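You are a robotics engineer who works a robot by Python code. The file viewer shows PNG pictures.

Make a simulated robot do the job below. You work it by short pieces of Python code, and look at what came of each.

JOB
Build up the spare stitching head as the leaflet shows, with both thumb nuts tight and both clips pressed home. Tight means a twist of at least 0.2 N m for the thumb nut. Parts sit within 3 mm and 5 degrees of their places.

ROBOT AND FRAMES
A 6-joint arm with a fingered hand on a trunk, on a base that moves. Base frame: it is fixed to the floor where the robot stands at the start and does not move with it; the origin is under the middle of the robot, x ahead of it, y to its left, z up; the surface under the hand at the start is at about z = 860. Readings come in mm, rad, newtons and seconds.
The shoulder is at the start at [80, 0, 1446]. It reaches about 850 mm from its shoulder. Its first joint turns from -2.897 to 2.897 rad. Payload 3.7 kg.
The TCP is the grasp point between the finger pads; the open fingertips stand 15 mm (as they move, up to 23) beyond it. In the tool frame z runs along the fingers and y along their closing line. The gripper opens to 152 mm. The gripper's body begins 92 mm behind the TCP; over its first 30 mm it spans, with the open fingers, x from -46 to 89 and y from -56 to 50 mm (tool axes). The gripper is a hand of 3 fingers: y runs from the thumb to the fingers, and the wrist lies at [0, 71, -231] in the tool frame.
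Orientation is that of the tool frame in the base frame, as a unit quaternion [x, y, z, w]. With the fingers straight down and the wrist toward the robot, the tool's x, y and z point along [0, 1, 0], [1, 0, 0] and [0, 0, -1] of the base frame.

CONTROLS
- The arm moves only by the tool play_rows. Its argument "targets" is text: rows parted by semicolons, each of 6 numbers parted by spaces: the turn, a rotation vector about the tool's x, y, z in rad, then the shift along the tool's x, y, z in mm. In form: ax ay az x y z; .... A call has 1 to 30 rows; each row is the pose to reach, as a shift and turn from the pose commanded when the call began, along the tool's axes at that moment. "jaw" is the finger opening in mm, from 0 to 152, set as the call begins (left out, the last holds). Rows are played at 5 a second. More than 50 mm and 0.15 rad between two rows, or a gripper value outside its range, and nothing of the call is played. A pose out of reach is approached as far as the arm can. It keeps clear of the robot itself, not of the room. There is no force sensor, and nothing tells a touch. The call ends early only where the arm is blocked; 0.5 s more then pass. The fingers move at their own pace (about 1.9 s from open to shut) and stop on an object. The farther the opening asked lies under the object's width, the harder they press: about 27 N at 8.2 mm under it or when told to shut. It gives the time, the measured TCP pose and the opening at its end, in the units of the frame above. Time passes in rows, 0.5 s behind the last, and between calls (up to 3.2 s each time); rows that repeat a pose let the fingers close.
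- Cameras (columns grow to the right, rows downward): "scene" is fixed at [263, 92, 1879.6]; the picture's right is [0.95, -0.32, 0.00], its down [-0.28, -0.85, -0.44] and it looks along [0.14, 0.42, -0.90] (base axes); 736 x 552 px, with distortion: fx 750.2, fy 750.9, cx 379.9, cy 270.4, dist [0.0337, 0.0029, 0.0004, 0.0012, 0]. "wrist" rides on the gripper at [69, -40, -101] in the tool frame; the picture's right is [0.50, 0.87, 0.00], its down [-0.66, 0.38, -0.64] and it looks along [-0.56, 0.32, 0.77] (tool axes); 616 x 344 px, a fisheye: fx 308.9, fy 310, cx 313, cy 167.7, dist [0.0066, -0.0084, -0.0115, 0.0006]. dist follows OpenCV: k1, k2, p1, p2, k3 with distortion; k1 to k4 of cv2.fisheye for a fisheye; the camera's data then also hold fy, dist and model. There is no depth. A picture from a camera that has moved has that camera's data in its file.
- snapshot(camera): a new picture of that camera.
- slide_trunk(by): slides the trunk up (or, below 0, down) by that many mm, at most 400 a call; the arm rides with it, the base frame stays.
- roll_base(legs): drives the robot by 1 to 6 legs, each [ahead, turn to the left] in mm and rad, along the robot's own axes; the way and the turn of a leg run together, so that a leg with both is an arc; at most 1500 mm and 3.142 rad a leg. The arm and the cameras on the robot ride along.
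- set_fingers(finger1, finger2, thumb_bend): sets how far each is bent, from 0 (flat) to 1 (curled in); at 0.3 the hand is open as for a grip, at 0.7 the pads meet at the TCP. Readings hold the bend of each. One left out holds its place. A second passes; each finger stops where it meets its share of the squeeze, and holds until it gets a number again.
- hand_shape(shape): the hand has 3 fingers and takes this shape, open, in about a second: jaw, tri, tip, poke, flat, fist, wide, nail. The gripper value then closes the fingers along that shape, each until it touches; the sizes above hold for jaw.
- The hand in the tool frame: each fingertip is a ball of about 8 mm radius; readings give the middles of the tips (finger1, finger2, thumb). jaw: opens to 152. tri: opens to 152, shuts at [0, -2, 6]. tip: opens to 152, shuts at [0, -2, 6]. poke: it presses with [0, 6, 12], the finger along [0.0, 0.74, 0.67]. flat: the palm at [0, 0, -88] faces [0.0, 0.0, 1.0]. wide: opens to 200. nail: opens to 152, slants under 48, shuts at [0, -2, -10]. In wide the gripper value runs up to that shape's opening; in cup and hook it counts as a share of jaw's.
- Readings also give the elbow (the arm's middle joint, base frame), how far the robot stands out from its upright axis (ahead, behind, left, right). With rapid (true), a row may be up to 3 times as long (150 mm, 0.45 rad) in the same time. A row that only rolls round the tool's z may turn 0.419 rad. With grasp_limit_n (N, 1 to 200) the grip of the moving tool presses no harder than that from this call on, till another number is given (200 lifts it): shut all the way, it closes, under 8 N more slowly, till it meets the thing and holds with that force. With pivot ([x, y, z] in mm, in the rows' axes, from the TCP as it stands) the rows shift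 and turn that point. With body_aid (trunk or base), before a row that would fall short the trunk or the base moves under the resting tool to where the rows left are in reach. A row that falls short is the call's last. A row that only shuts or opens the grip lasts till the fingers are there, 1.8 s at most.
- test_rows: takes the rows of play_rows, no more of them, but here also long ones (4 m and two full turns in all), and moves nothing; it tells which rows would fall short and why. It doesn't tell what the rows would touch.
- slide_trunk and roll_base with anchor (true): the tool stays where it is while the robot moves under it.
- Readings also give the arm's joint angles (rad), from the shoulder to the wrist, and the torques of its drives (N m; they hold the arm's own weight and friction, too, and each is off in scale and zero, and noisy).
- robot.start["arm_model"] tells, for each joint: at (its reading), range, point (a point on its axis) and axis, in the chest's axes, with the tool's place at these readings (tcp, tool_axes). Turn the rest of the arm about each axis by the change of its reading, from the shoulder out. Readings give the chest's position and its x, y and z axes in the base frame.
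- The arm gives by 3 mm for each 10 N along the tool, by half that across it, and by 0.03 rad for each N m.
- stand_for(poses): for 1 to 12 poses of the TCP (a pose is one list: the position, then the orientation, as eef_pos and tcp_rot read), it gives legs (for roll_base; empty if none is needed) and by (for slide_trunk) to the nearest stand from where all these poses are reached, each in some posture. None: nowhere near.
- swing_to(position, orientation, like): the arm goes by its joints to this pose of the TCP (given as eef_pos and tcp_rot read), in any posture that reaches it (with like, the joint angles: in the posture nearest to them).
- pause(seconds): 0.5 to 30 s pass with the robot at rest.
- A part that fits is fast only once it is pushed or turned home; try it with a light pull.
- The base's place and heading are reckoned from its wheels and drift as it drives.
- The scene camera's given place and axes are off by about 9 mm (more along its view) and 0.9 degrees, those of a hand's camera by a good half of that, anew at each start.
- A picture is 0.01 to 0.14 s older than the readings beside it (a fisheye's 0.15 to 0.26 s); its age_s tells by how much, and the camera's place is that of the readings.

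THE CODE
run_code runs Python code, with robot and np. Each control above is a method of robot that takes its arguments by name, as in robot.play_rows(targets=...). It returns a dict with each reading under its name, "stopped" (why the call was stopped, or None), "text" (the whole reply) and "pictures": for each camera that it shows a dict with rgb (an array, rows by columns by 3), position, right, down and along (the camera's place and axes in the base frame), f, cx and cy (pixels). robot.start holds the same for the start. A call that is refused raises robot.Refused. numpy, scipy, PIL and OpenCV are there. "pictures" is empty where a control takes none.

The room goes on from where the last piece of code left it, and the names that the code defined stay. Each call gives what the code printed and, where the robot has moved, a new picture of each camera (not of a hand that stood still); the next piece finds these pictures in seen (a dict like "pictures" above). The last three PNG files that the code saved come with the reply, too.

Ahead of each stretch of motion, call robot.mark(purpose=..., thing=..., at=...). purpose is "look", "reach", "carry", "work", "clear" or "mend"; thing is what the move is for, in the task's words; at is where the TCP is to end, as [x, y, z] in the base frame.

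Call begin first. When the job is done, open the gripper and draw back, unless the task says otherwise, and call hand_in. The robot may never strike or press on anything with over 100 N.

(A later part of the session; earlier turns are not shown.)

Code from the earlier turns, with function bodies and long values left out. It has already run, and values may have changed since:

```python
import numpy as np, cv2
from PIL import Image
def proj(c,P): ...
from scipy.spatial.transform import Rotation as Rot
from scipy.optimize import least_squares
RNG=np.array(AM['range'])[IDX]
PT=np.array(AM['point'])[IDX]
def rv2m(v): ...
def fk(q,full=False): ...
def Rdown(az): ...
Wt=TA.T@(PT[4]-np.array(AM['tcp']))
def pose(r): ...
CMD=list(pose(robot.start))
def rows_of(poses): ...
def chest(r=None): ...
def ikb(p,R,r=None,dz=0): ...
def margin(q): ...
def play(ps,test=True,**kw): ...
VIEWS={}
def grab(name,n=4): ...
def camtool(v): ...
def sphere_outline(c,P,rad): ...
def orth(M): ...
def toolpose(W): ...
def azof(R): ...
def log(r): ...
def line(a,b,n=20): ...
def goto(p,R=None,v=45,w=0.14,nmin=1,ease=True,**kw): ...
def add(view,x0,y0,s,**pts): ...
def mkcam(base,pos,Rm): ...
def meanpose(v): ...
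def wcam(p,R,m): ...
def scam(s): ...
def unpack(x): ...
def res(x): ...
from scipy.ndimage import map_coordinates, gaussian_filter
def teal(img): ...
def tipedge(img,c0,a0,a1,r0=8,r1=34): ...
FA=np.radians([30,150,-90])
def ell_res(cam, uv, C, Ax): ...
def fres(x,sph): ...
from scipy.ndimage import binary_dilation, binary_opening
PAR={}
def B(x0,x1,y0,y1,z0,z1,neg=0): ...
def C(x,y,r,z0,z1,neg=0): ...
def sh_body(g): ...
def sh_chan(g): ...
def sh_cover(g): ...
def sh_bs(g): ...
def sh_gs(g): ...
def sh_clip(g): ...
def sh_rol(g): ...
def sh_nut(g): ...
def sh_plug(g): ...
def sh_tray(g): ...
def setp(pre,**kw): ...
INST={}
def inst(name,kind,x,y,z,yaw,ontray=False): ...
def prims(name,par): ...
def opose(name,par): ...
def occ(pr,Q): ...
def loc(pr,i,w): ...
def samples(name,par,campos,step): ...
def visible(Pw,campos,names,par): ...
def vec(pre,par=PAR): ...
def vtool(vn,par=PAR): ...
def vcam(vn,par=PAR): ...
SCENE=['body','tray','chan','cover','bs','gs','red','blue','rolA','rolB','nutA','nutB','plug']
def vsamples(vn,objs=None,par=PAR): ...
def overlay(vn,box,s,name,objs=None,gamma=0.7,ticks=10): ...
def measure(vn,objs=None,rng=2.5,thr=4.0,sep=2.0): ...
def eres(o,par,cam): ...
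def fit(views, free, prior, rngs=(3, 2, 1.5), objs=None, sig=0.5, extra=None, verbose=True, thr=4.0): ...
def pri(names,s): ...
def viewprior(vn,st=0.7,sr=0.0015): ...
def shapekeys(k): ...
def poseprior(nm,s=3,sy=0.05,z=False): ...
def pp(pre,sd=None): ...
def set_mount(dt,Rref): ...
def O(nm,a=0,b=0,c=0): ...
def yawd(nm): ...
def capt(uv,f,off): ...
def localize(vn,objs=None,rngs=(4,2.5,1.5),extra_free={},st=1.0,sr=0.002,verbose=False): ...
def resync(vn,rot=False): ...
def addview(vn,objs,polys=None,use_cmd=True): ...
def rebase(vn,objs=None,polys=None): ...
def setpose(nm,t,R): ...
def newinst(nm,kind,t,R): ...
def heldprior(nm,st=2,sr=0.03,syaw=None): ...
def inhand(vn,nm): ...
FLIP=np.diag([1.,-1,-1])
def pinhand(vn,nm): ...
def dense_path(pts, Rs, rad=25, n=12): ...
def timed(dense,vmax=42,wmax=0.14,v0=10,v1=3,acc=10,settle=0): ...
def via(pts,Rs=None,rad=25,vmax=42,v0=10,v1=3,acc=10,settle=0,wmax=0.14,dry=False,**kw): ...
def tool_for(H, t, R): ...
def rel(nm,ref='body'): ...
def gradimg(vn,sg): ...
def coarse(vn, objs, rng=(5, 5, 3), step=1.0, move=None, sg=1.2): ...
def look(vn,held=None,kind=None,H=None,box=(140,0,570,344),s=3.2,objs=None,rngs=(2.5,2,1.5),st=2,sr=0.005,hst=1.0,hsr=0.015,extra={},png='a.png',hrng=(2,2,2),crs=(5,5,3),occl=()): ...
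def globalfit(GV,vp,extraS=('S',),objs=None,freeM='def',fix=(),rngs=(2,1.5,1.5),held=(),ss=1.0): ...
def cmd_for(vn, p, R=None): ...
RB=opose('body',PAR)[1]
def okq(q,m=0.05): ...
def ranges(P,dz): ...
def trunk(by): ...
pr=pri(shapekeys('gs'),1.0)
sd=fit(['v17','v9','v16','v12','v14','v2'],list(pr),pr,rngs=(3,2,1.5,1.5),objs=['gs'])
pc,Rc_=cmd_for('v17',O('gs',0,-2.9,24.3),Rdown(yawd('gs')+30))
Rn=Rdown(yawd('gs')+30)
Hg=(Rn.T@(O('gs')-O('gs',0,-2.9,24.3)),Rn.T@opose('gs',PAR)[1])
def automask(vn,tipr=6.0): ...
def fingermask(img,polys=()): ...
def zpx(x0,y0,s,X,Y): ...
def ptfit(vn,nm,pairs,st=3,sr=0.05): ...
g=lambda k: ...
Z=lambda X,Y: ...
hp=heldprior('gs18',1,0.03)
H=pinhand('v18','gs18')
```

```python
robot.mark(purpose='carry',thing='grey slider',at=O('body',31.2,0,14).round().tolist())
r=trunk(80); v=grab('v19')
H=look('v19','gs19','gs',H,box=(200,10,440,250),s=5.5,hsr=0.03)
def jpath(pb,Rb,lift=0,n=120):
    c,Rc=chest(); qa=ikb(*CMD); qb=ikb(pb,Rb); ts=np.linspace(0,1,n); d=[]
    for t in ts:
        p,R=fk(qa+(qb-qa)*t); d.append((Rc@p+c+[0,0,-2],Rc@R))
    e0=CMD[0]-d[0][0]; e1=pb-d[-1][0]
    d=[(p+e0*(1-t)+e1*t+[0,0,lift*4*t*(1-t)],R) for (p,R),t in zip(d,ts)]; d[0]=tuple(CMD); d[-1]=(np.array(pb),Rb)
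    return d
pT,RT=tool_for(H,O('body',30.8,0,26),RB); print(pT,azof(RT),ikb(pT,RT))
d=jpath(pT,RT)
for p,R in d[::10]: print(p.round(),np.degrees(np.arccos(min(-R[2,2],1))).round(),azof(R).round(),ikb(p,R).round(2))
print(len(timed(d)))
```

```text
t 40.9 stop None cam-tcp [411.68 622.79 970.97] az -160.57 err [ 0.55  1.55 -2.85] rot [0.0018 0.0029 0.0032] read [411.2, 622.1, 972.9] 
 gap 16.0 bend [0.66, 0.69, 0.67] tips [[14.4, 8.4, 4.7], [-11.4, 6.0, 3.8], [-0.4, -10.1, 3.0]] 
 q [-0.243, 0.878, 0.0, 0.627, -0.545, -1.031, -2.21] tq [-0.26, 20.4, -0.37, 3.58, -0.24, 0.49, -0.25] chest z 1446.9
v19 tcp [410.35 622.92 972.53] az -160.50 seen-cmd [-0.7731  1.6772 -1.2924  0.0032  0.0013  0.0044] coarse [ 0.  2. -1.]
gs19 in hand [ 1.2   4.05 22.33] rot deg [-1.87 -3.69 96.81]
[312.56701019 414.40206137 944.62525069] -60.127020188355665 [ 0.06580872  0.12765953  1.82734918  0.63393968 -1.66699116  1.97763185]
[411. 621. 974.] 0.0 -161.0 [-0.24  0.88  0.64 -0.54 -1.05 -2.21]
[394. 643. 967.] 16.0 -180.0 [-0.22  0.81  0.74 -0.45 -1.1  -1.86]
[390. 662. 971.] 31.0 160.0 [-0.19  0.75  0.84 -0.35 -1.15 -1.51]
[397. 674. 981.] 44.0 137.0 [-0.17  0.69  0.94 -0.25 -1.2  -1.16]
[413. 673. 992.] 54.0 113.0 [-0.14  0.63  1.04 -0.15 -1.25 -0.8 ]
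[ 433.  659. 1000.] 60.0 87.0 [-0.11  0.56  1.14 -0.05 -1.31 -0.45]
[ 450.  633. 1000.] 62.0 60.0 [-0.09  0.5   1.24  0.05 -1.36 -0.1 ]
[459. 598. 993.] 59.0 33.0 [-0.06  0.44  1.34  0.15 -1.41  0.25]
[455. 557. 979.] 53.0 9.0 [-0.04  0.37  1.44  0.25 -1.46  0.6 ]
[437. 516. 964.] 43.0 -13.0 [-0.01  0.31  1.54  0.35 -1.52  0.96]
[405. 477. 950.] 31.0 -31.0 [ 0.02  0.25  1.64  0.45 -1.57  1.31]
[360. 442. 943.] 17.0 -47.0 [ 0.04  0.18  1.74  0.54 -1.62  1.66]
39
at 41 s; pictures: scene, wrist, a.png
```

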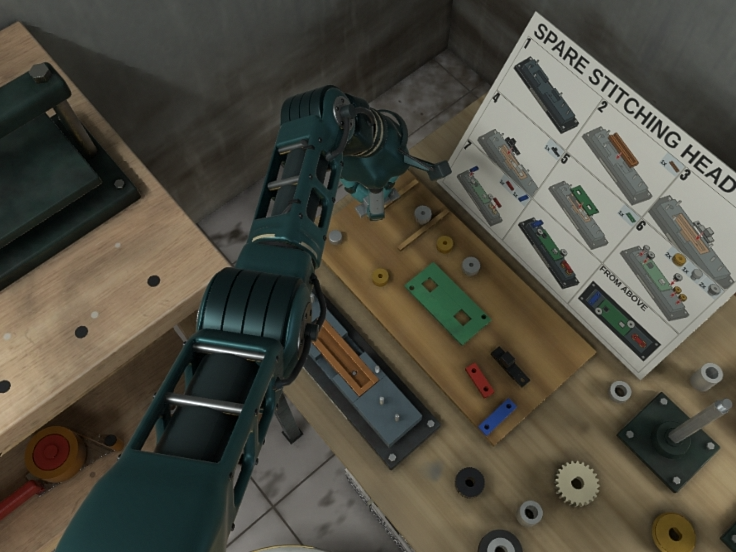

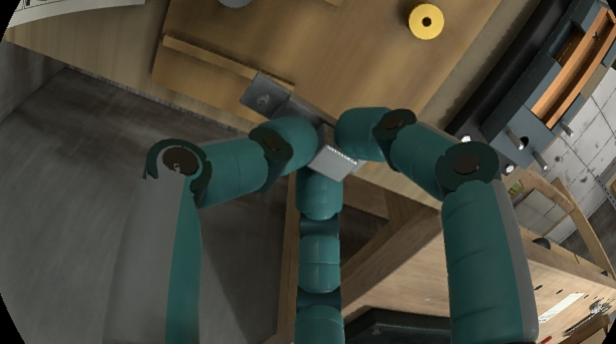

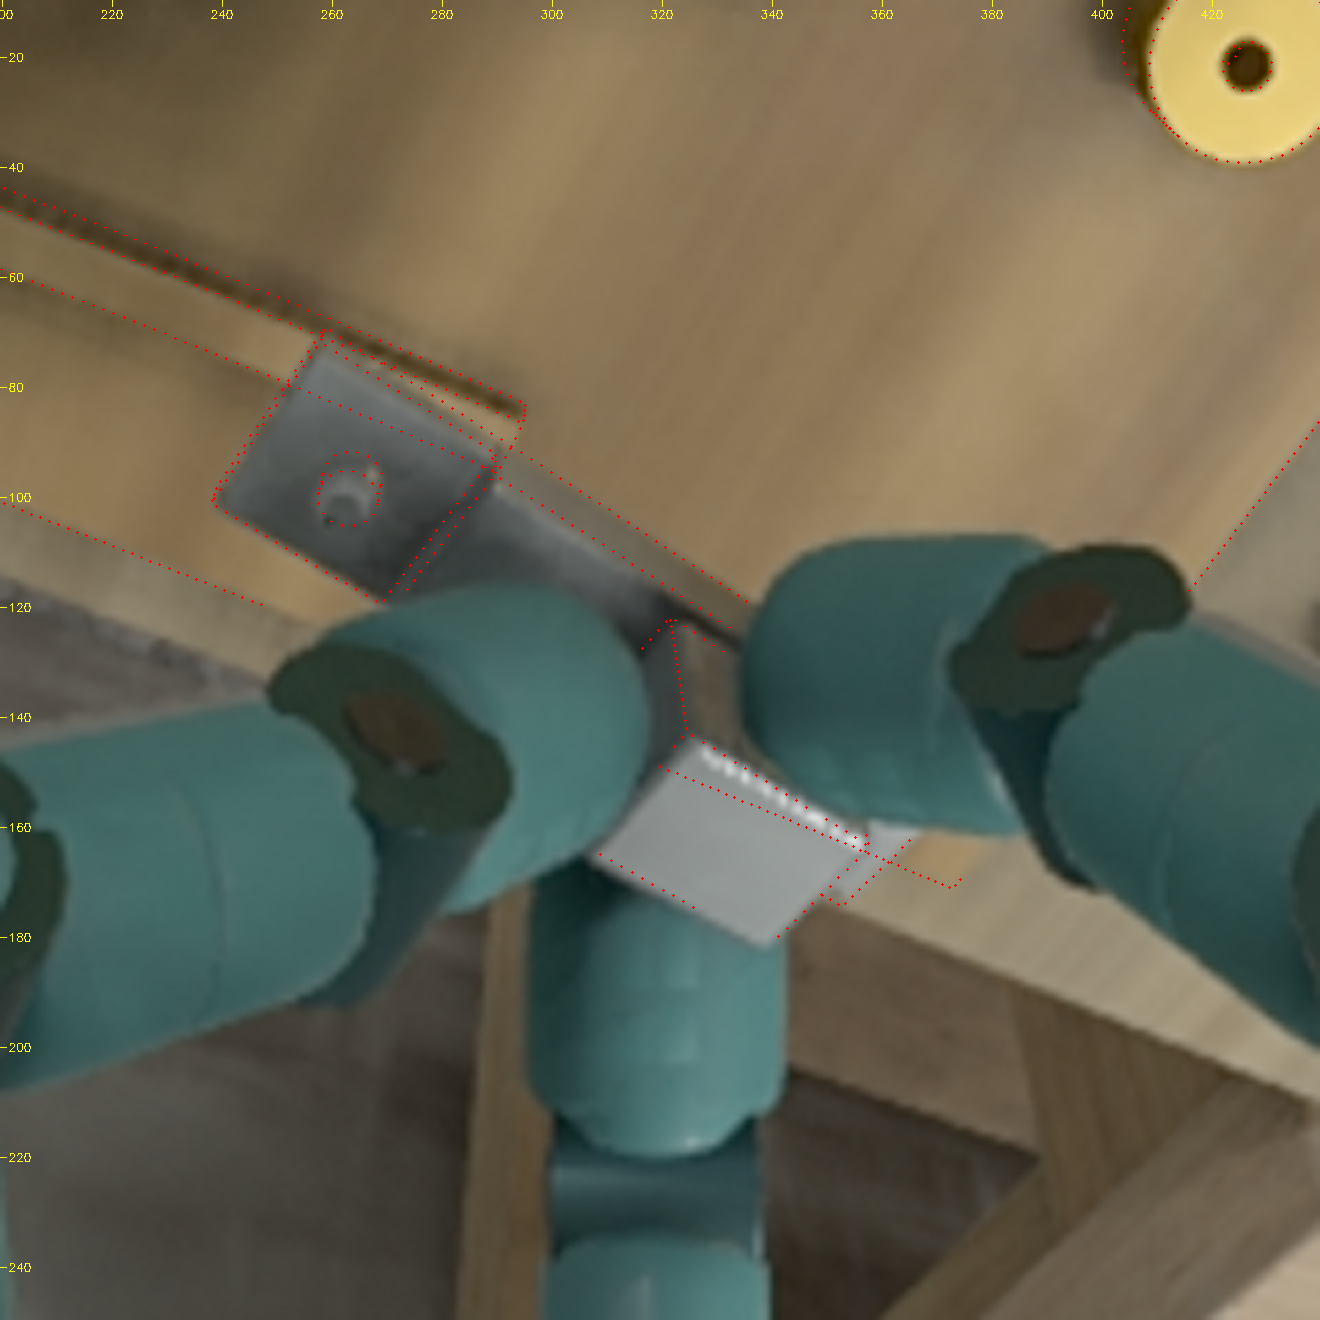

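```python
def swingpath(pb,Rb,daz,zmin,N=16,m=0.1):
    pa,Ra=CMD; aa=azof(Ra); ts=np.linspace(0,1,N)
    ta=Rot.from_matrix(Rdown(aa).T@Ra).as_rotvec()[:2]; tb=Rot.from_matrix(Rdown(aa+daz).T@Rb).as_rotvec()[:2]
    def poses(x):
        X=np.vstack([np.r_[pa,ta],x.reshape(-1,5),np.r_[pb,tb]]); return X,[(r[:3],Rdown(aa+daz*t)@rv2m([r[3],r[4],0])) for r,t in zip(X,ts)]
    c,Rc=chest()
    def f(x):
        X,ps=poses(x); r=[(np.diff(X[:,:3],axis=0)/30).ravel(),(np.diff(X[:,:3],2,axis=0)/5).ravel(),(X[:,3:]/0.2).ravel(),(np.diff(X[:,3:],2,axis=0)/0.03).ravel(),np.minimum(X[1:-1,2]-zmin,0)]
        for p,R in ps[1:-1]:
            w=Rc.T@(p+R@Wt-c+[0,0,2])-PT[1]; dd=np.linalg.norm(w); ex=max(dd-596,0)
            q=ikb(p-(Rc@w)/dd*ex,R); r.append([ex/1.0,min(q[4]-RNG[4,0]-m,0)/0.005])
        return np.concatenate(r)
    x0=np.array([np.r_[pa+(pb-pa)*t,0,0] for t in ts[1:-1]]).ravel()
    s=least_squares(f,x0,x_scale=np.tile([10,10,10,.05,.05],N-2)); X,ps=poses(s.x)
    from scipy.interpolate import CubicSpline
    cs=CubicSpline(ts,X); d=[(cs(t)[:3],Rdown(aa+daz*t)@rv2m([*cs(t)[3:],0])) for t in np.linspace(0,1,150)]; d[0]=tuple(CMD); d[-1]=(np.array(pb),Rb)
    return d
daz=(azof(RT)-azof(CMD[1]))%360-360; print(daz)
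d=swingpath(pT,RT,daz,950)
for p,R in d[::12]: print(p.round(),np.degrees(np.arccos(min(-R[2,2],1))).round(),azof(R).round(),ikb(p,R).round(2))
ps=timed(d,vmax=45,wmax=0.18,v0=12,v1=6,acc=14,settle=1); print(len(ps))
print(robot.test_rows(targets=rows_of(ps))['text'])
```

```text
-259.372927211959
[411. 621. 974.] 0.0 -161.0 [-0.24  0.88  0.64 -0.54 -1.05 -2.21]
[394. 609. 970.] 3.0 178.0 [-0.27  0.88  0.62 -0.62 -1.25 -1.85]
[379. 599. 966.] 6.0 157.0 [-0.28  0.88  0.62 -0.62 -1.45 -1.53]
[365. 590. 962.] 8.0 137.0 [-0.28  0.87  0.62 -0.56 -1.63 -1.21]
[355. 585. 957.] 11.0 116.0 [-0.28  0.87  0.62 -0.45 -1.77 -0.89]
[348. 584. 953.] 13.0 95.0 [-0.27  0.86  0.62 -0.3  -1.87 -0.54]
[346. 585. 950.] 15.0 74.0 [-0.26  0.86  0.62 -0.12 -1.91 -0.17]
[345. 584. 950.] 16.0 53.0 [-0.24  0.86  0.62  0.05 -1.91  0.2 ]
[343. 575. 950.] 14.0 32.0 [-0.22  0.85  0.65  0.22 -1.9   0.56]
[341. 558. 950.] 11.0 11.0 [-0.18  0.77  0.8   0.38 -1.91  0.91]
[335. 528. 950.] 8.0 -10.0 [-0.12  0.62  1.09  0.54 -1.91  1.28]
[327. 485. 951.] 5.0 -31.0 [-0.05  0.43  1.42  0.63 -1.85  1.61]
[317. 436. 948.] 4.0 -51.0 [ 0.03  0.22  1.72  0.65 -1.74  1.88]
30
would fall short: row 19, 20, 21, 22, 23, 24, 25, 26, 27, 28, 29, 30 (row 19: joint 6 at its end (1 is at the shoulder); short by 4.0 mm and 2.496 rad; another posture of the arm reaches the last pose; with body_aid the robot looks for a place from which the rows are in reach)
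fingertips at the last pose, as now bent (base frame): [[329.0, 415.0, 941.0], [307.0, 404.0, 940.0], [308.0, 423.0, 941.0]]
at 41 s; pictures: scene, wrist
```

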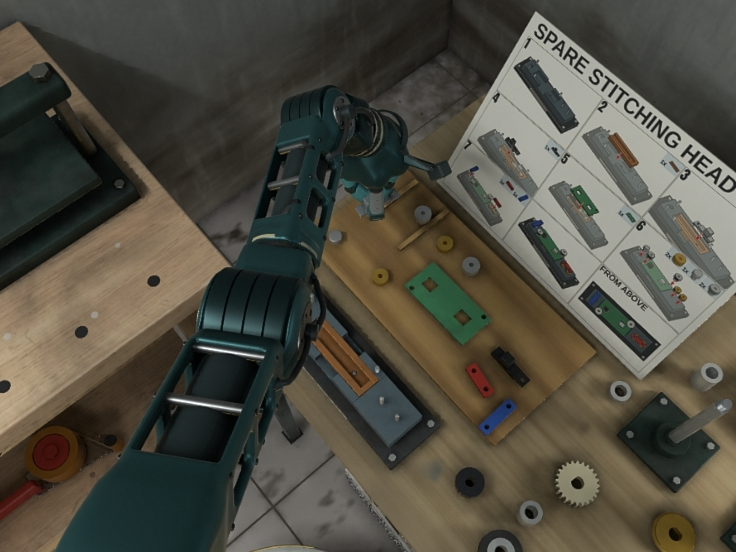

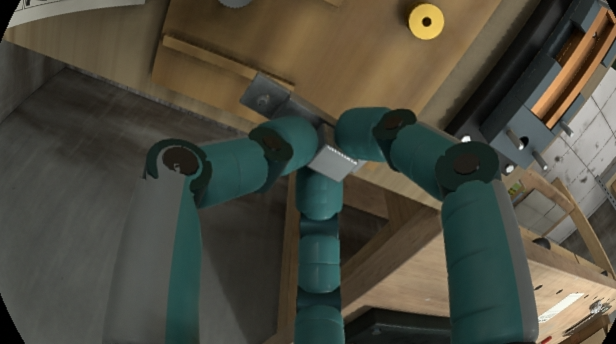

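```python
def rows_of(poses):
    p0,R0=CMD; out=[]; prev=np.zeros(3)
    for p,R in poses:
        rv=Rot.from_matrix(R0.T@R).as_rotvec(); n=np.linalg.norm(rv)
        if n>1e-6:
            alt=rv*(1-2*np.pi/n)
            if np.linalg.norm(alt-prev)<np.linalg.norm(rv-prev): rv=alt
        prev=rv; d=R0.T@(np.array(p)-p0)
        out.append('%.5f %.5f %.5f %.3f %.3f %.3f'%(*rv,*d))
    return '; '.join(out)
t=robot.test_rows(targets=rows_of(ps))['text']; print(t)
if 'every row is in reach' in t:
    r=play(ps,test=False,rapid=True); v=grab('v20')
    H=look('v20','gs20','gs',H,box=(100,0,560,344),s=3,hsr=0.03,crs=(7,7,4)); rel('gs20')
```

```text
every row is in reach
fingertips at the last pose, as now bent (base frame): [[329.0, 415.0, 941.0], [307.0, 404.0, 940.0], [308.0, 423.0, 941.0]]
t 47.4 stop None cam-tcp [313.6  416.92 944.22] az -60.19 err [ 1.03  2.52 -0.4 ] rot [-0.0035  0.0044 -0.0012] read [312.5, 415.2, 944.2] 
 gap 15.3 bend [0.67, 0.68, 0.67] tips [[12.7, 7.7, 4.8], [-12.0, 7.1, 4.6], [-0.5, -11.1, 3.4]] 
 q [0.068, 0.131, 0.0, 1.815, 0.634, -1.662, 1.974] tq [-0.74, 11.02, -0.4, 2.89, 0.44, 0.45, -0.25] chest z 1446.9
v20 tcp [311.51 414.24 943.61] az -60.34 seen-cmd [-1.0568 -0.1584 -1.0192  0.0005  0.0065 -0.0037] coarse [-2.  0. -2.]
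gs20 in hand [ 0.74  5.14 23.12] rot deg [ 0.21  0.88 93.7 ]
gs20 in body [31.63 -1.46 24.16] deg [ 3.9  -1.23  2.92]
at 47 s; pictures: scene, wrist, a.png
```

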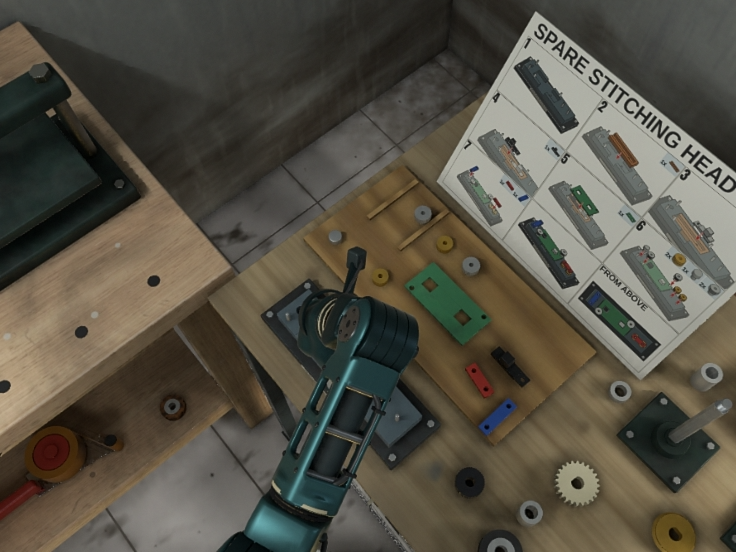

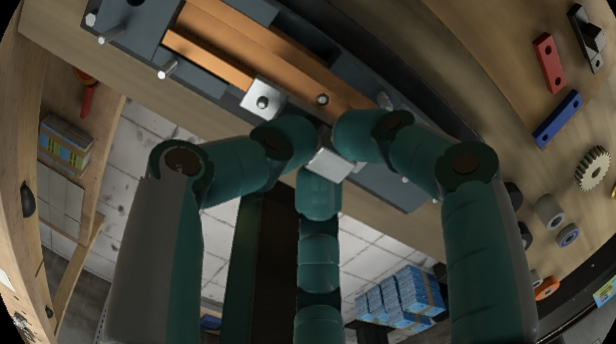

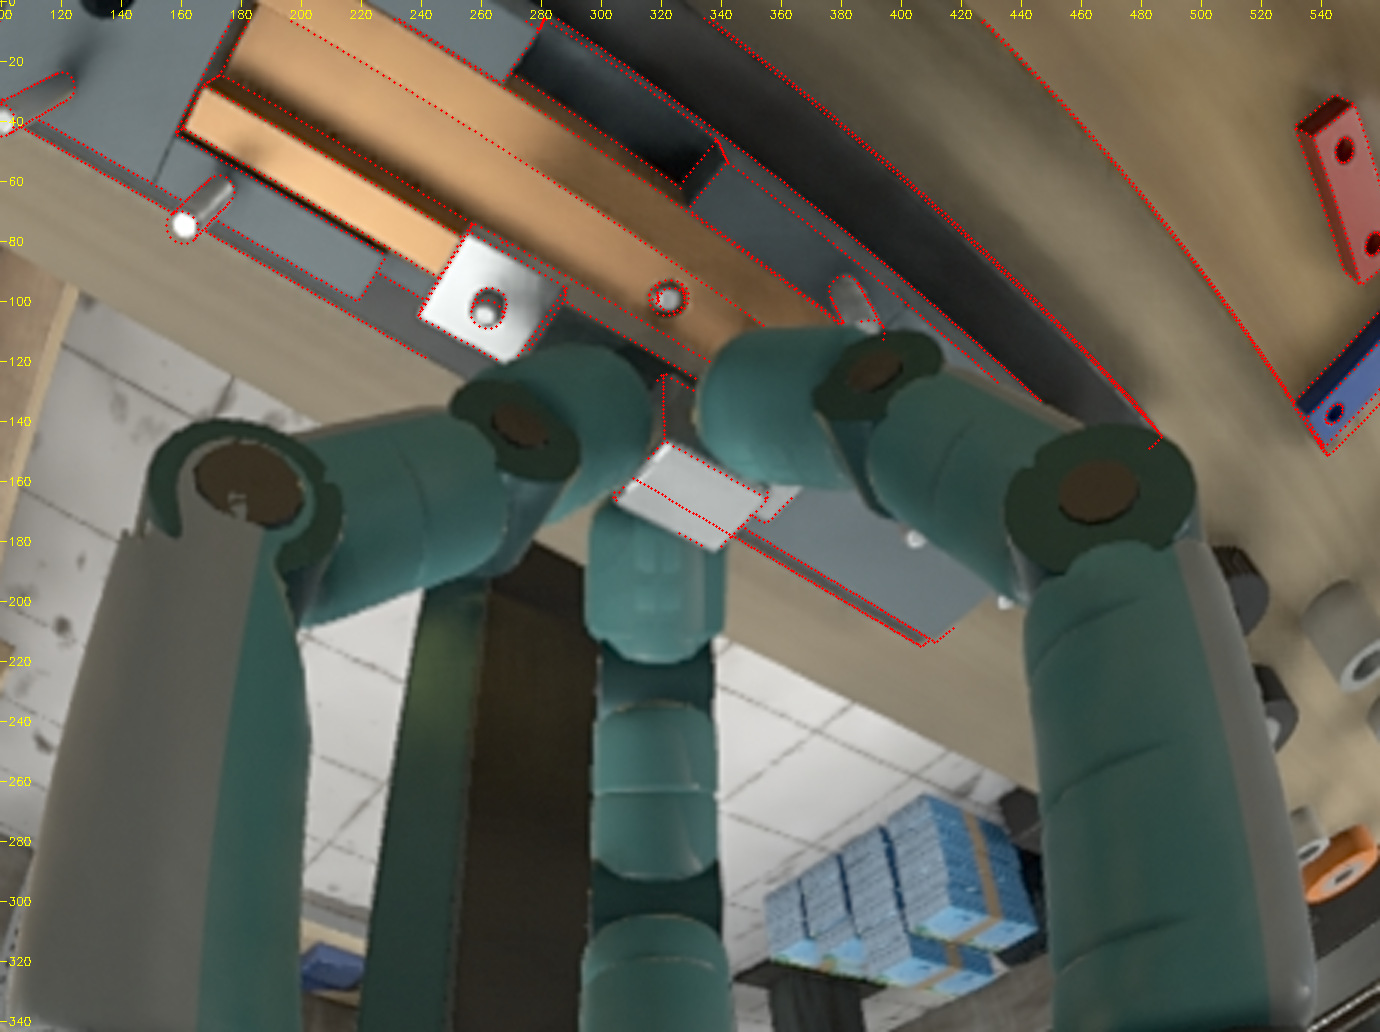

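```python
def visible(Pw,campos,names,par):
    d=campos-Pw; d/=np.linalg.norm(d,axis=1,keepdims=True); st=np.r_[np.arange(0.4,6,0.5),np.arange(6,50,1.2),np.arange(50,140,2.5)]
    X=Pw[:,None]+d[:,None]*st[None,:,None]; vis=np.ones(len(Pw),bool)
    for nm in names:
        t,R=opose(nm,par); pr=prims(nm,par).copy(); pos=pr[:,1]!=1; pr[pos,4:6]-=0.03
        rad=np.max(np.hypot(np.abs(pr[:,2])+pr[:,4],np.abs(pr[:,3])+pr[:,5]))+30
        w=t-Pw; al=np.clip((w*d).sum(1),0,140); near=np.linalg.norm(w-d*al[:,None],axis=1)<rad
        if near.any(): vis[near]&=~occ(pr,(X[near]-t)@R).any(1)
    return vis
RB=opose('body',PAR)[1]
pa,Ra=cmd_for('v20',*tool_for(H,O('body',30.9,0.1,1.5),RB))
r=via([pa],[Ra],v0=8,v1=3,acc=8,settle=1); v=grab('v21')
H=look('v21','gs21','gs',H,box=(140,0,460,260),s=4.2,hsr=0.03,crs=(3,3,3)); rel('gs21')
```

```text
t 48.9 stop None cam-tcp [317.63 416.44 921.46] az -62.79 err [ 2.07  0.42 -0.73] rot [-0.0051 -0.0031  0.0047] read [318.3, 415.9, 922.8] 
 gap 15.3 bend [0.67, 0.68, 0.67] tips [[12.7, 7.7, 4.8], [-12.0, 7.1, 4.6], [-0.5, -11.1, 3.4]] 
 q [0.094, 0.152, 0.0, 1.696, 0.663, -1.606, 1.97] tq [-0.42, 10.52, -0.36, 3.35, 0.49, 0.47, -0.17] chest z 1446.9
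v21 tcp [315.11 415.23 921.44] az -63.00 seen-cmd [-0.4527 -0.7843 -0.7543 -0.0041  0.004   0.001 ] coarse [-1. -1. -1.]
gs21 in hand [ 1.42  5.25 22.61] rot deg [-0.36  2.86 92.29]
gs21 in body [31.89  1.14  2.3 ] deg [ 0.98 -1.88  1.67]
at 49 s; pictures: scene, wrist, a.png
```

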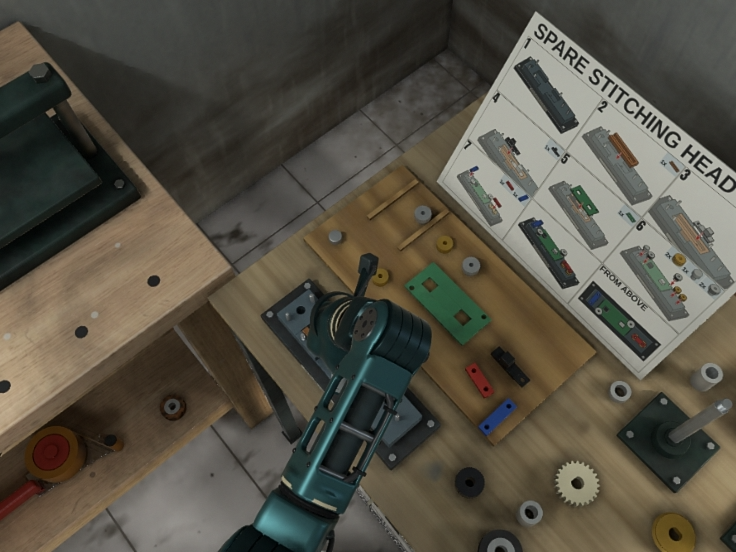

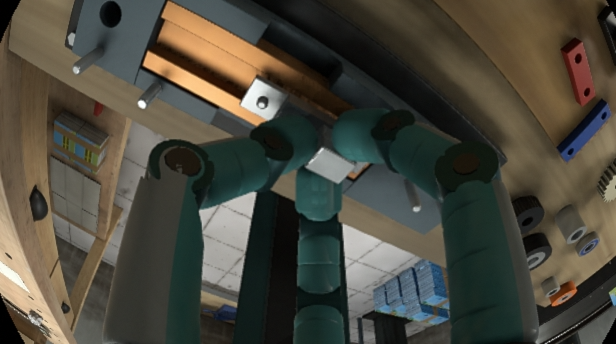

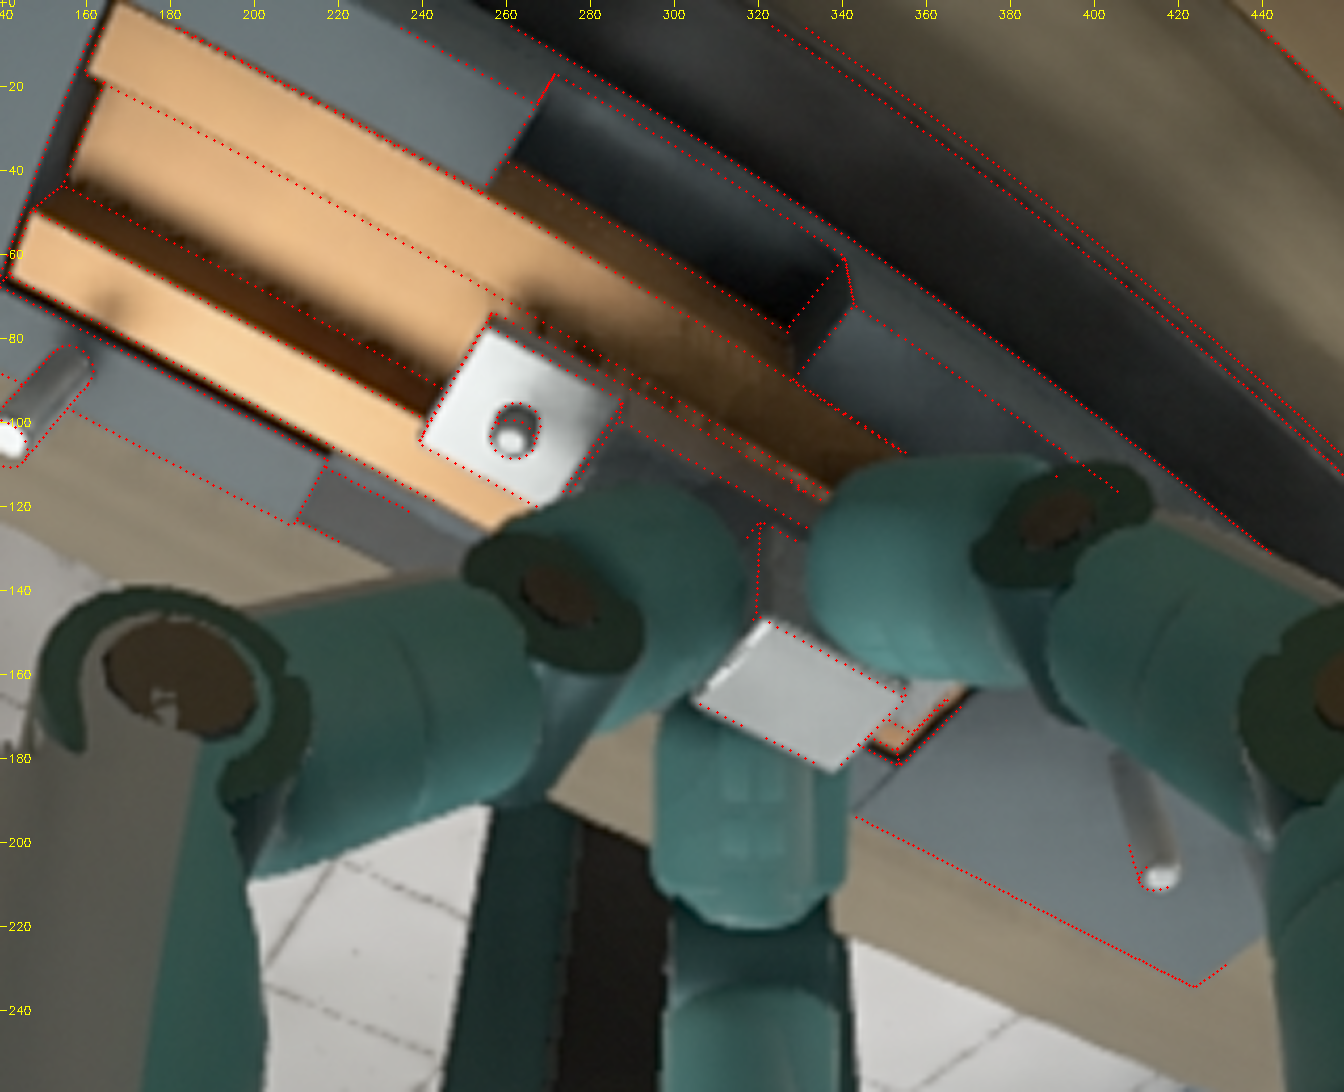

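```python
def jointheld(pairs,H0,st=1.0,sr=0.02,rngs=(2,1.5,1.5),shape={}):
    for vn,nm in pairs: p,R=vtool(vn); setpose(nm,p+R@H0[0],R@H0[1])
    pr={}
    for vn,nm in pairs: pr.update(heldprior(nm,st*len(pairs)**0.5,sr*len(pairs)**0.5))
    pr.update(shape); rnd=INST[pairs[0][1]][0] in('rol','nut','plug')
    def ex(par):
        hs=[]
        for vn,nm in pairs:
            p,R=vtool(vn,par); t,Ro=opose(nm,par); hs.append((R.T@(t-p),R.T@Ro))
        return np.concatenate([np.r_[(h[0]-hs[0][0])/0.1,(h[1][:,2]-hs[0][1][:,2])/0.002,[] if rnd else (h[1][:,0]-hs[0][1][:,0])/0.002] for h in hs[1:]])
    sd=fit([a for a,b in pairs],list(pr),pr,rngs=rngs,objs=[b for a,b in pairs],extra=ex,verbose=False); pp('@'+pairs[-1][1],sd)
    return pinhand(*pairs[-1])
for rv in ([0,0,93.5],[0,3,92],[0,-2,95]):
    Hh=jointheld([('v20','gs20'),('v21','gs21')],(np.array([1.0,5.2,22.9]),rv2m(np.radians(rv))@FLIP)); rel('gs21')
A=overlay('v20',(230,65,380,195),8,None,gamma=0.55); Bq=overlay('v21',(230,65,380,195),8,'b.png',gamma=0.55); Image.fromarray(A).save('a.png')
```

```text
@gs21 x=318.13(0.12) y=411.02(0.12) z=898.28(0.18) yaw=-66.38(0.18) rx=0.82(0.24) ry=-0.17(0.20)
gs21 in hand [ 1.05  5.18 23.14] rot deg [ 0.93  1.43 93.38]
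gs21 in body [31.85  0.75  1.77] deg [ 0.82 -0.17  0.58]
@gs21 x=318.25(0.12) y=411.04(0.12) z=898.26(0.18) yaw=-65.63(0.20) rx=1.16(0.23) ry=-1.10(0.27)
gs21 in hand [ 1.17  5.22 23.15] rot deg [ 0.44  2.41 92.62]
gs21 in body [31.87  0.87  1.75] deg [ 1.17 -1.08  1.34]
@gs21 x=317.65(0.13) y=410.72(0.13) z=898.14(0.18) yaw=-67.44(0.20) rx=-0.54(0.28) ry=-0.09(0.19)
gs21 in hand [ 0.48  5.23 23.28] rot deg [-0.05  0.25 94.44]
gs21 in body [31.94  0.19  1.63] deg [-0.54 -0.09 -0.47]
at 49 s; pictures: b.png, a.png
```

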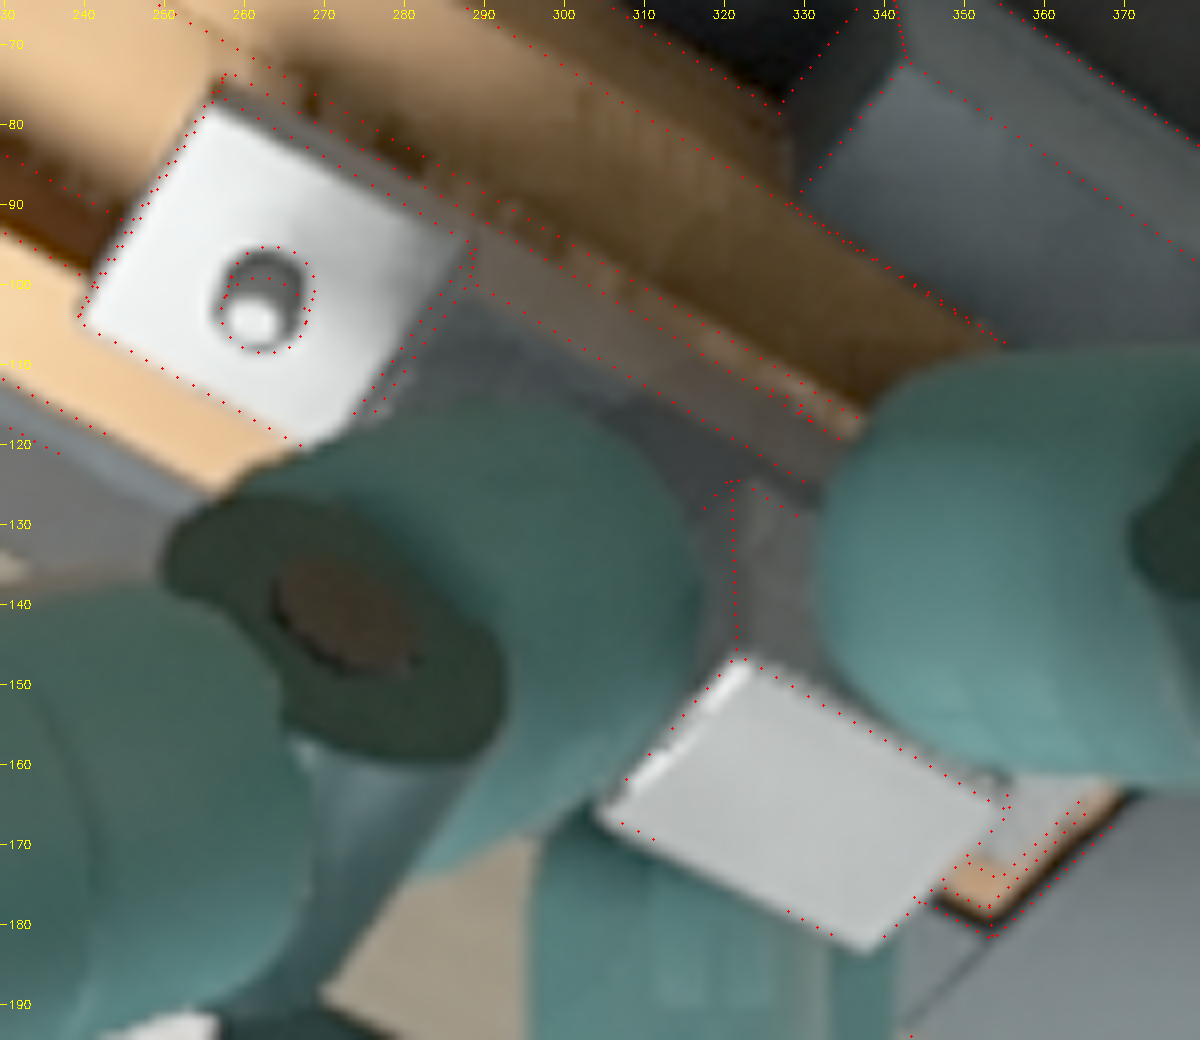

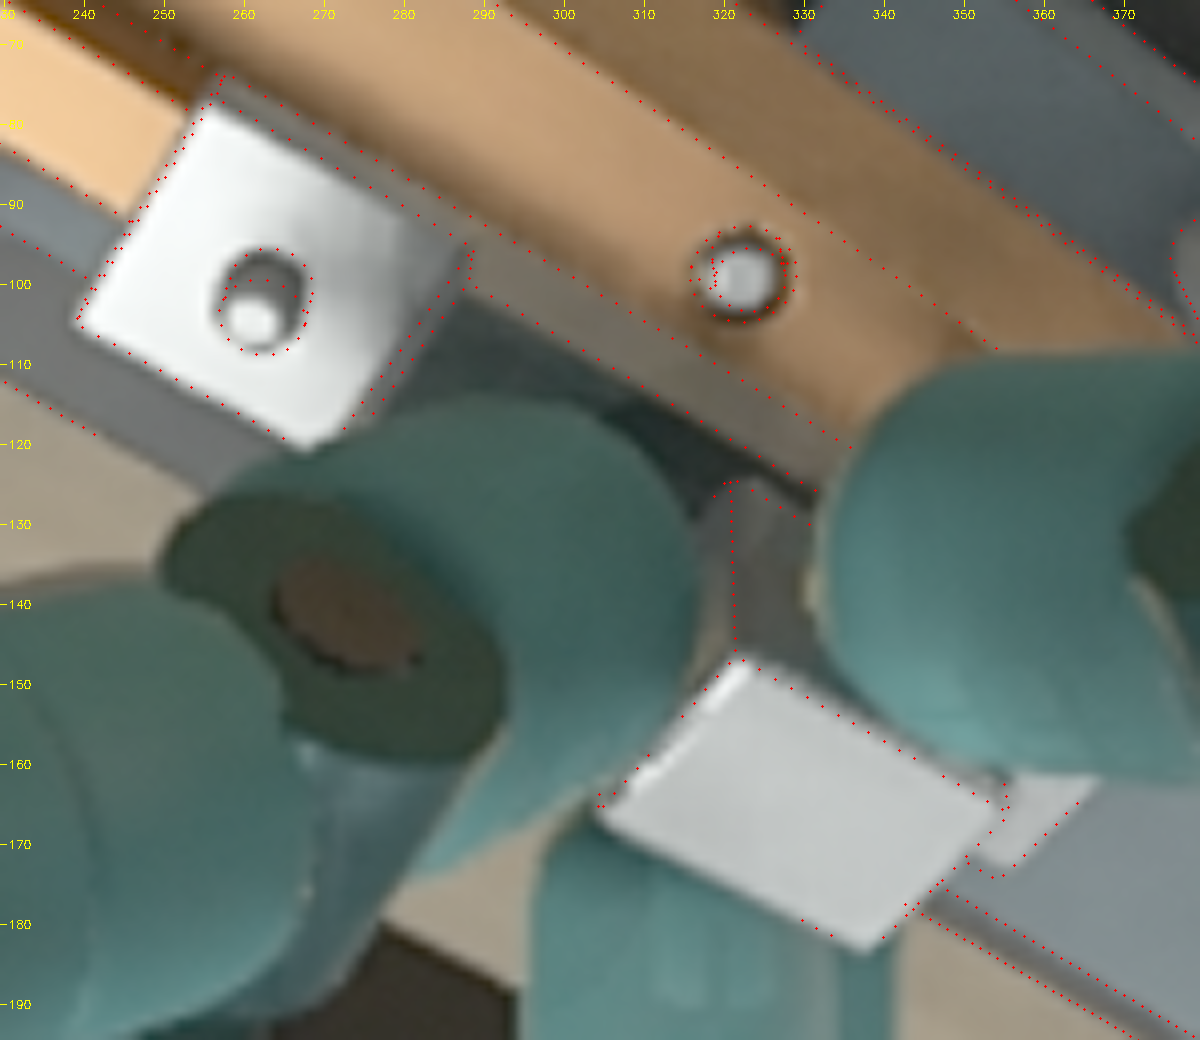

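```python
H=(np.array([0.85,5.2,23.2]),rv2m(np.radians([0.5,1.0,93.7]))@FLIP)
ps=[cmd_for('v21',*tool_for(H,O('body',*x),RB)) for x in [(30.6,0.7,0.4),(30.6,0.45,-1.0),(30.7,-0.1,-2.6),(30.8,0.1,-5.2),(30.9,0.1,-8),(30.9,0.1,-8)]]
r=play(ps); v=grab('v22')
H=look('v22','gs22','gs',H,box=(140,0,460,260),s=4.2,hsr=0.02,crs=(3,3,3)); rel('gs22')
```

```text
t 50.6 stop None cam-tcp [316.07 418.12 911.66] az -63.35 err [ 1.16  1.39 -0.84] rot [-0.0037 -0.0029 -0.0006] read [315.1, 416.4, 913.1] 
 gap 16.2 bend [0.67, 0.68, 0.67] tips [[12.7, 7.7, 4.8], [-12.0, 7.1, 4.6], [-0.5, -11.1, 3.4]] 
 q [0.094, 0.147, 0.0, 1.663, 0.668, -1.574, 1.958] tq [-0.34, 10.58, -0.4, 3.2, 0.52, 0.44, -0.17] chest z 1446.9
v22 tcp [313.68 416.2  911.78] az -63.52 seen-cmd [-1.2384 -0.5313 -0.7252 -0.0025  0.0057 -0.0034] coarse [-2.  0. -1.]
gs22 in hand [ 1.04  4.94 23.03] rot deg [ 0.95  0.61 93.35]
gs22 in body [30.04 -0.39 -7.81] deg [-0.03  0.66  0.1 ]
at 51 s; pictures: scene, wrist, a.png
```

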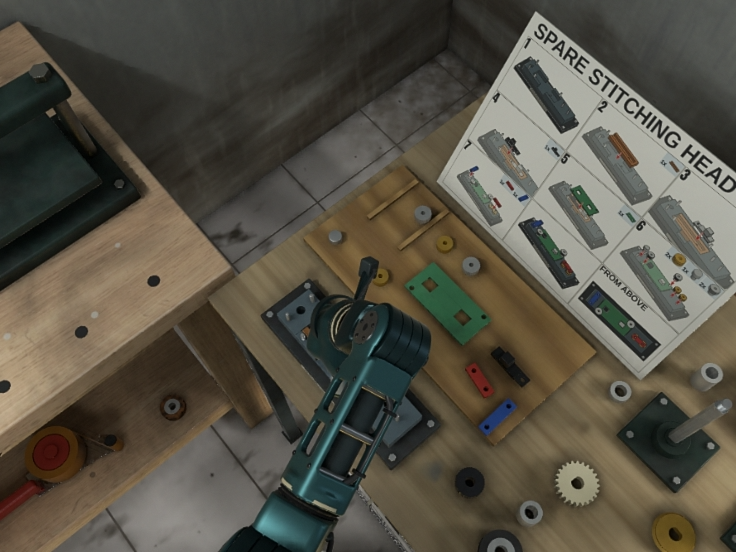

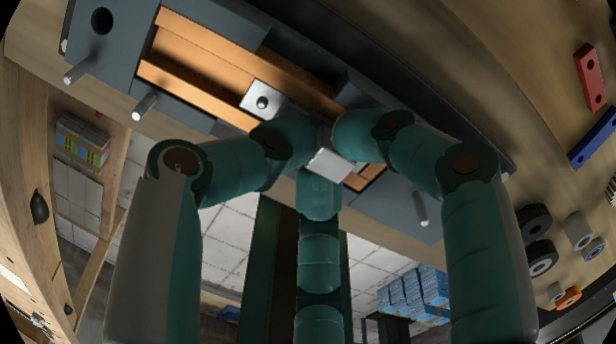

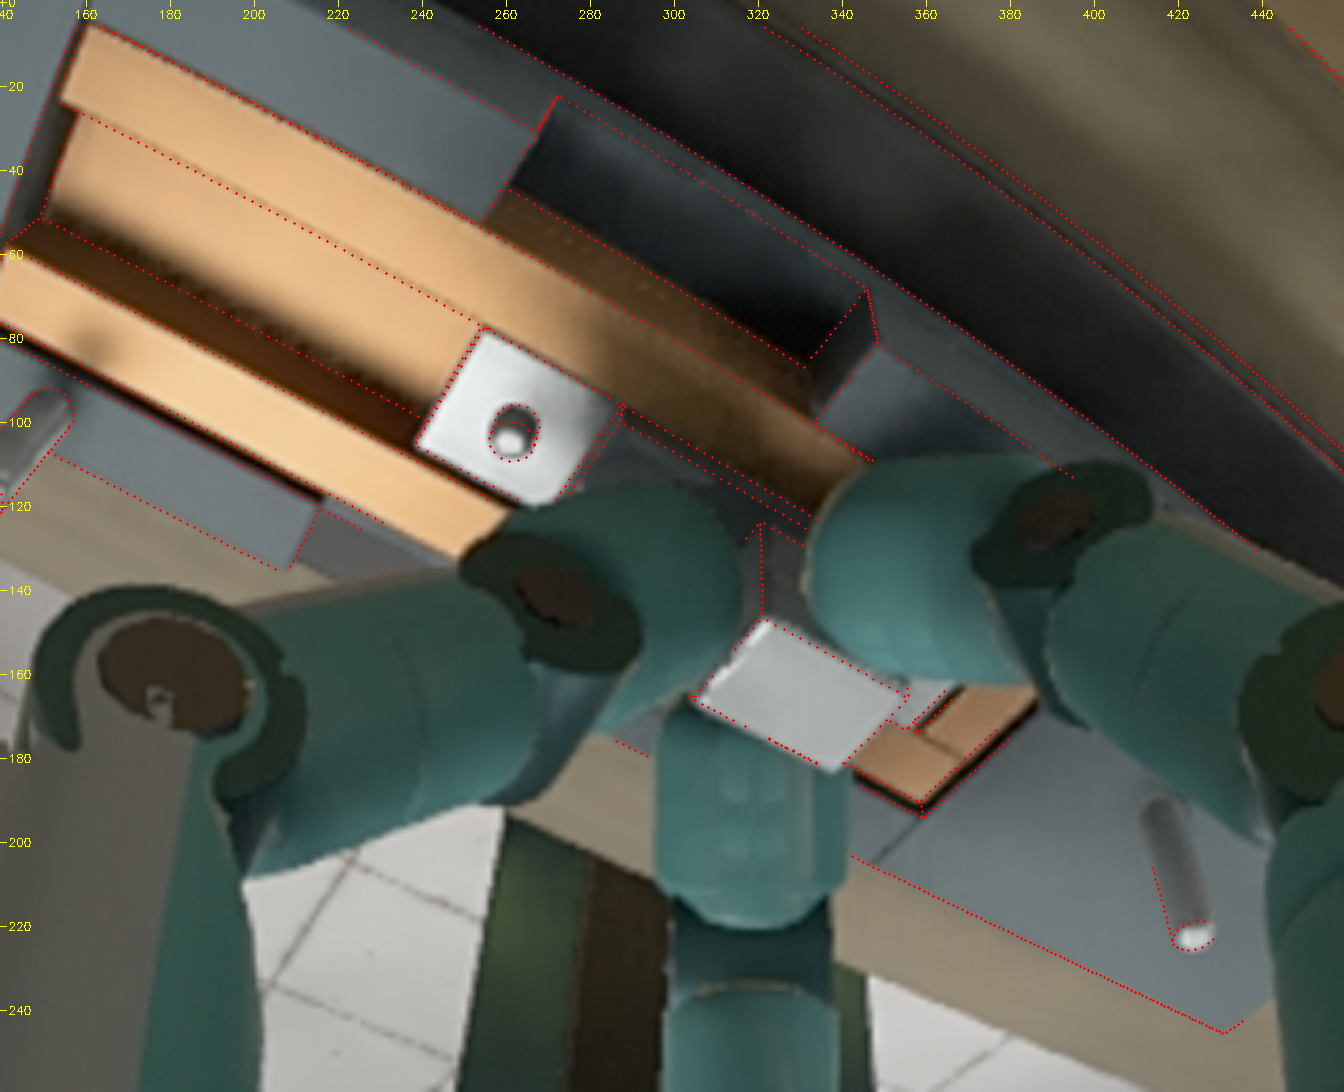

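```python
pa,Ra=cmd_for('v22',*tool_for(H,O('body',31.1,-0.2,-9.2),RB)); pa2=CMD[0]+RB@np.array([1.0,0.1,-1.3]); print(pa-CMD[0],pa2-CMD[0])
r=play([(pa2,CMD[1])])
robot.mark(purpose='clear',thing='grey slider',at=(CMD[0]+[0,0,35]).round().tolist())
r=log(robot.set_fingers(finger2=0.64,thumb_bend=0.64))
r=via([CMD[0]+[0,0,34]+RB@[0,1.0,0]],[297],v0=6,v1=10,acc=8); v=grab('v23')
newinst('gsS','gs',O('body',31,0,-9.5),RB); SCENE.append('gsS')
look('v23',box=(100,0,560,344),s=3,extra={**poseprior('gsS',1.5,0.02),**pri(['@gsS.z'],0.3)}); rel('gsS')
```

```text
[ 0.48549985 -0.65506936 -1.44611808] [ 0.48325145 -0.88117424 -1.3       ]
t 51.3 stop None cam-tcp [316.01 417.02 910.49] az -63.35 err [ 0.62  1.17 -0.71] rot [-0.0038 -0.0023 -0.0005] read [315.4, 415.8, 911.6] 
 gap 16.7 bend [0.67, 0.68, 0.67] tips [[12.7, 7.7, 4.8], [-12.1, 7.2, 4.0], [-0.5, -11.1, 3.4]] 
 q [0.099, 0.147, 0.0, 1.66, 0.67, -1.573, 1.951] tq [-0.36, 10.59, -0.31, 3.11, 0.45, 0.41, -0.16] chest z 1446.9
t 52.4 stop None cam-tcp [316.5  417.23 910.94] az -63.33 err [ 1.11  1.38 -0.26] rot [-0.0035 -0.0029 -0.0001] read [315.9, 416.0, 912.1] 
 gap 12.9 bend [0.67, 0.64, 0.64] tips [[12.9, 8.1, 5.7], [-19.8, 11.2, 3.6], [0.9, -17.5, 4.5]] 
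 q [0.099, 0.147, 0.0, 1.66, 0.668, -1.573, 1.951] tq [-0.71, 9.07, -0.48, 2.49, 0.51, 0.13, 0.02] chest z 1446.9
t 53.6 stop None cam-tcp [314.87 416.12 944.93] az -62.77 err [-1.45 -0.13 -0.27] rot [-0.0041  0.0013  0.0041] read [316.3, 416.1, 946.4] 
 gap 14.5 bend [0.67, 0.64, 0.64] tips [[13.1, 7.0, 5.3], [-17.9, 9.6, 6.4], [0.7, -19.0, 6.2]] 
 q [0.093, 0.159, 0.0, 1.775, 0.667, -1.672, 2.021] tq [-0.25, 11.15, -0.49, 2.58, 0.45, 0.45, -0.15] chest z 1446.9
v23 tcp [313.89 414.82 943.75] az -62.95 seen-cmd [-2.4258 -1.4211 -1.4559  0.0005  0.0063  0.0009] coarse [-3. -2. -2.]
gsS in body [31.95 -0.21 -9.36] deg [ 0.    0.   -0.31]
at 54 s; pictures: scene, wrist, a.png
```

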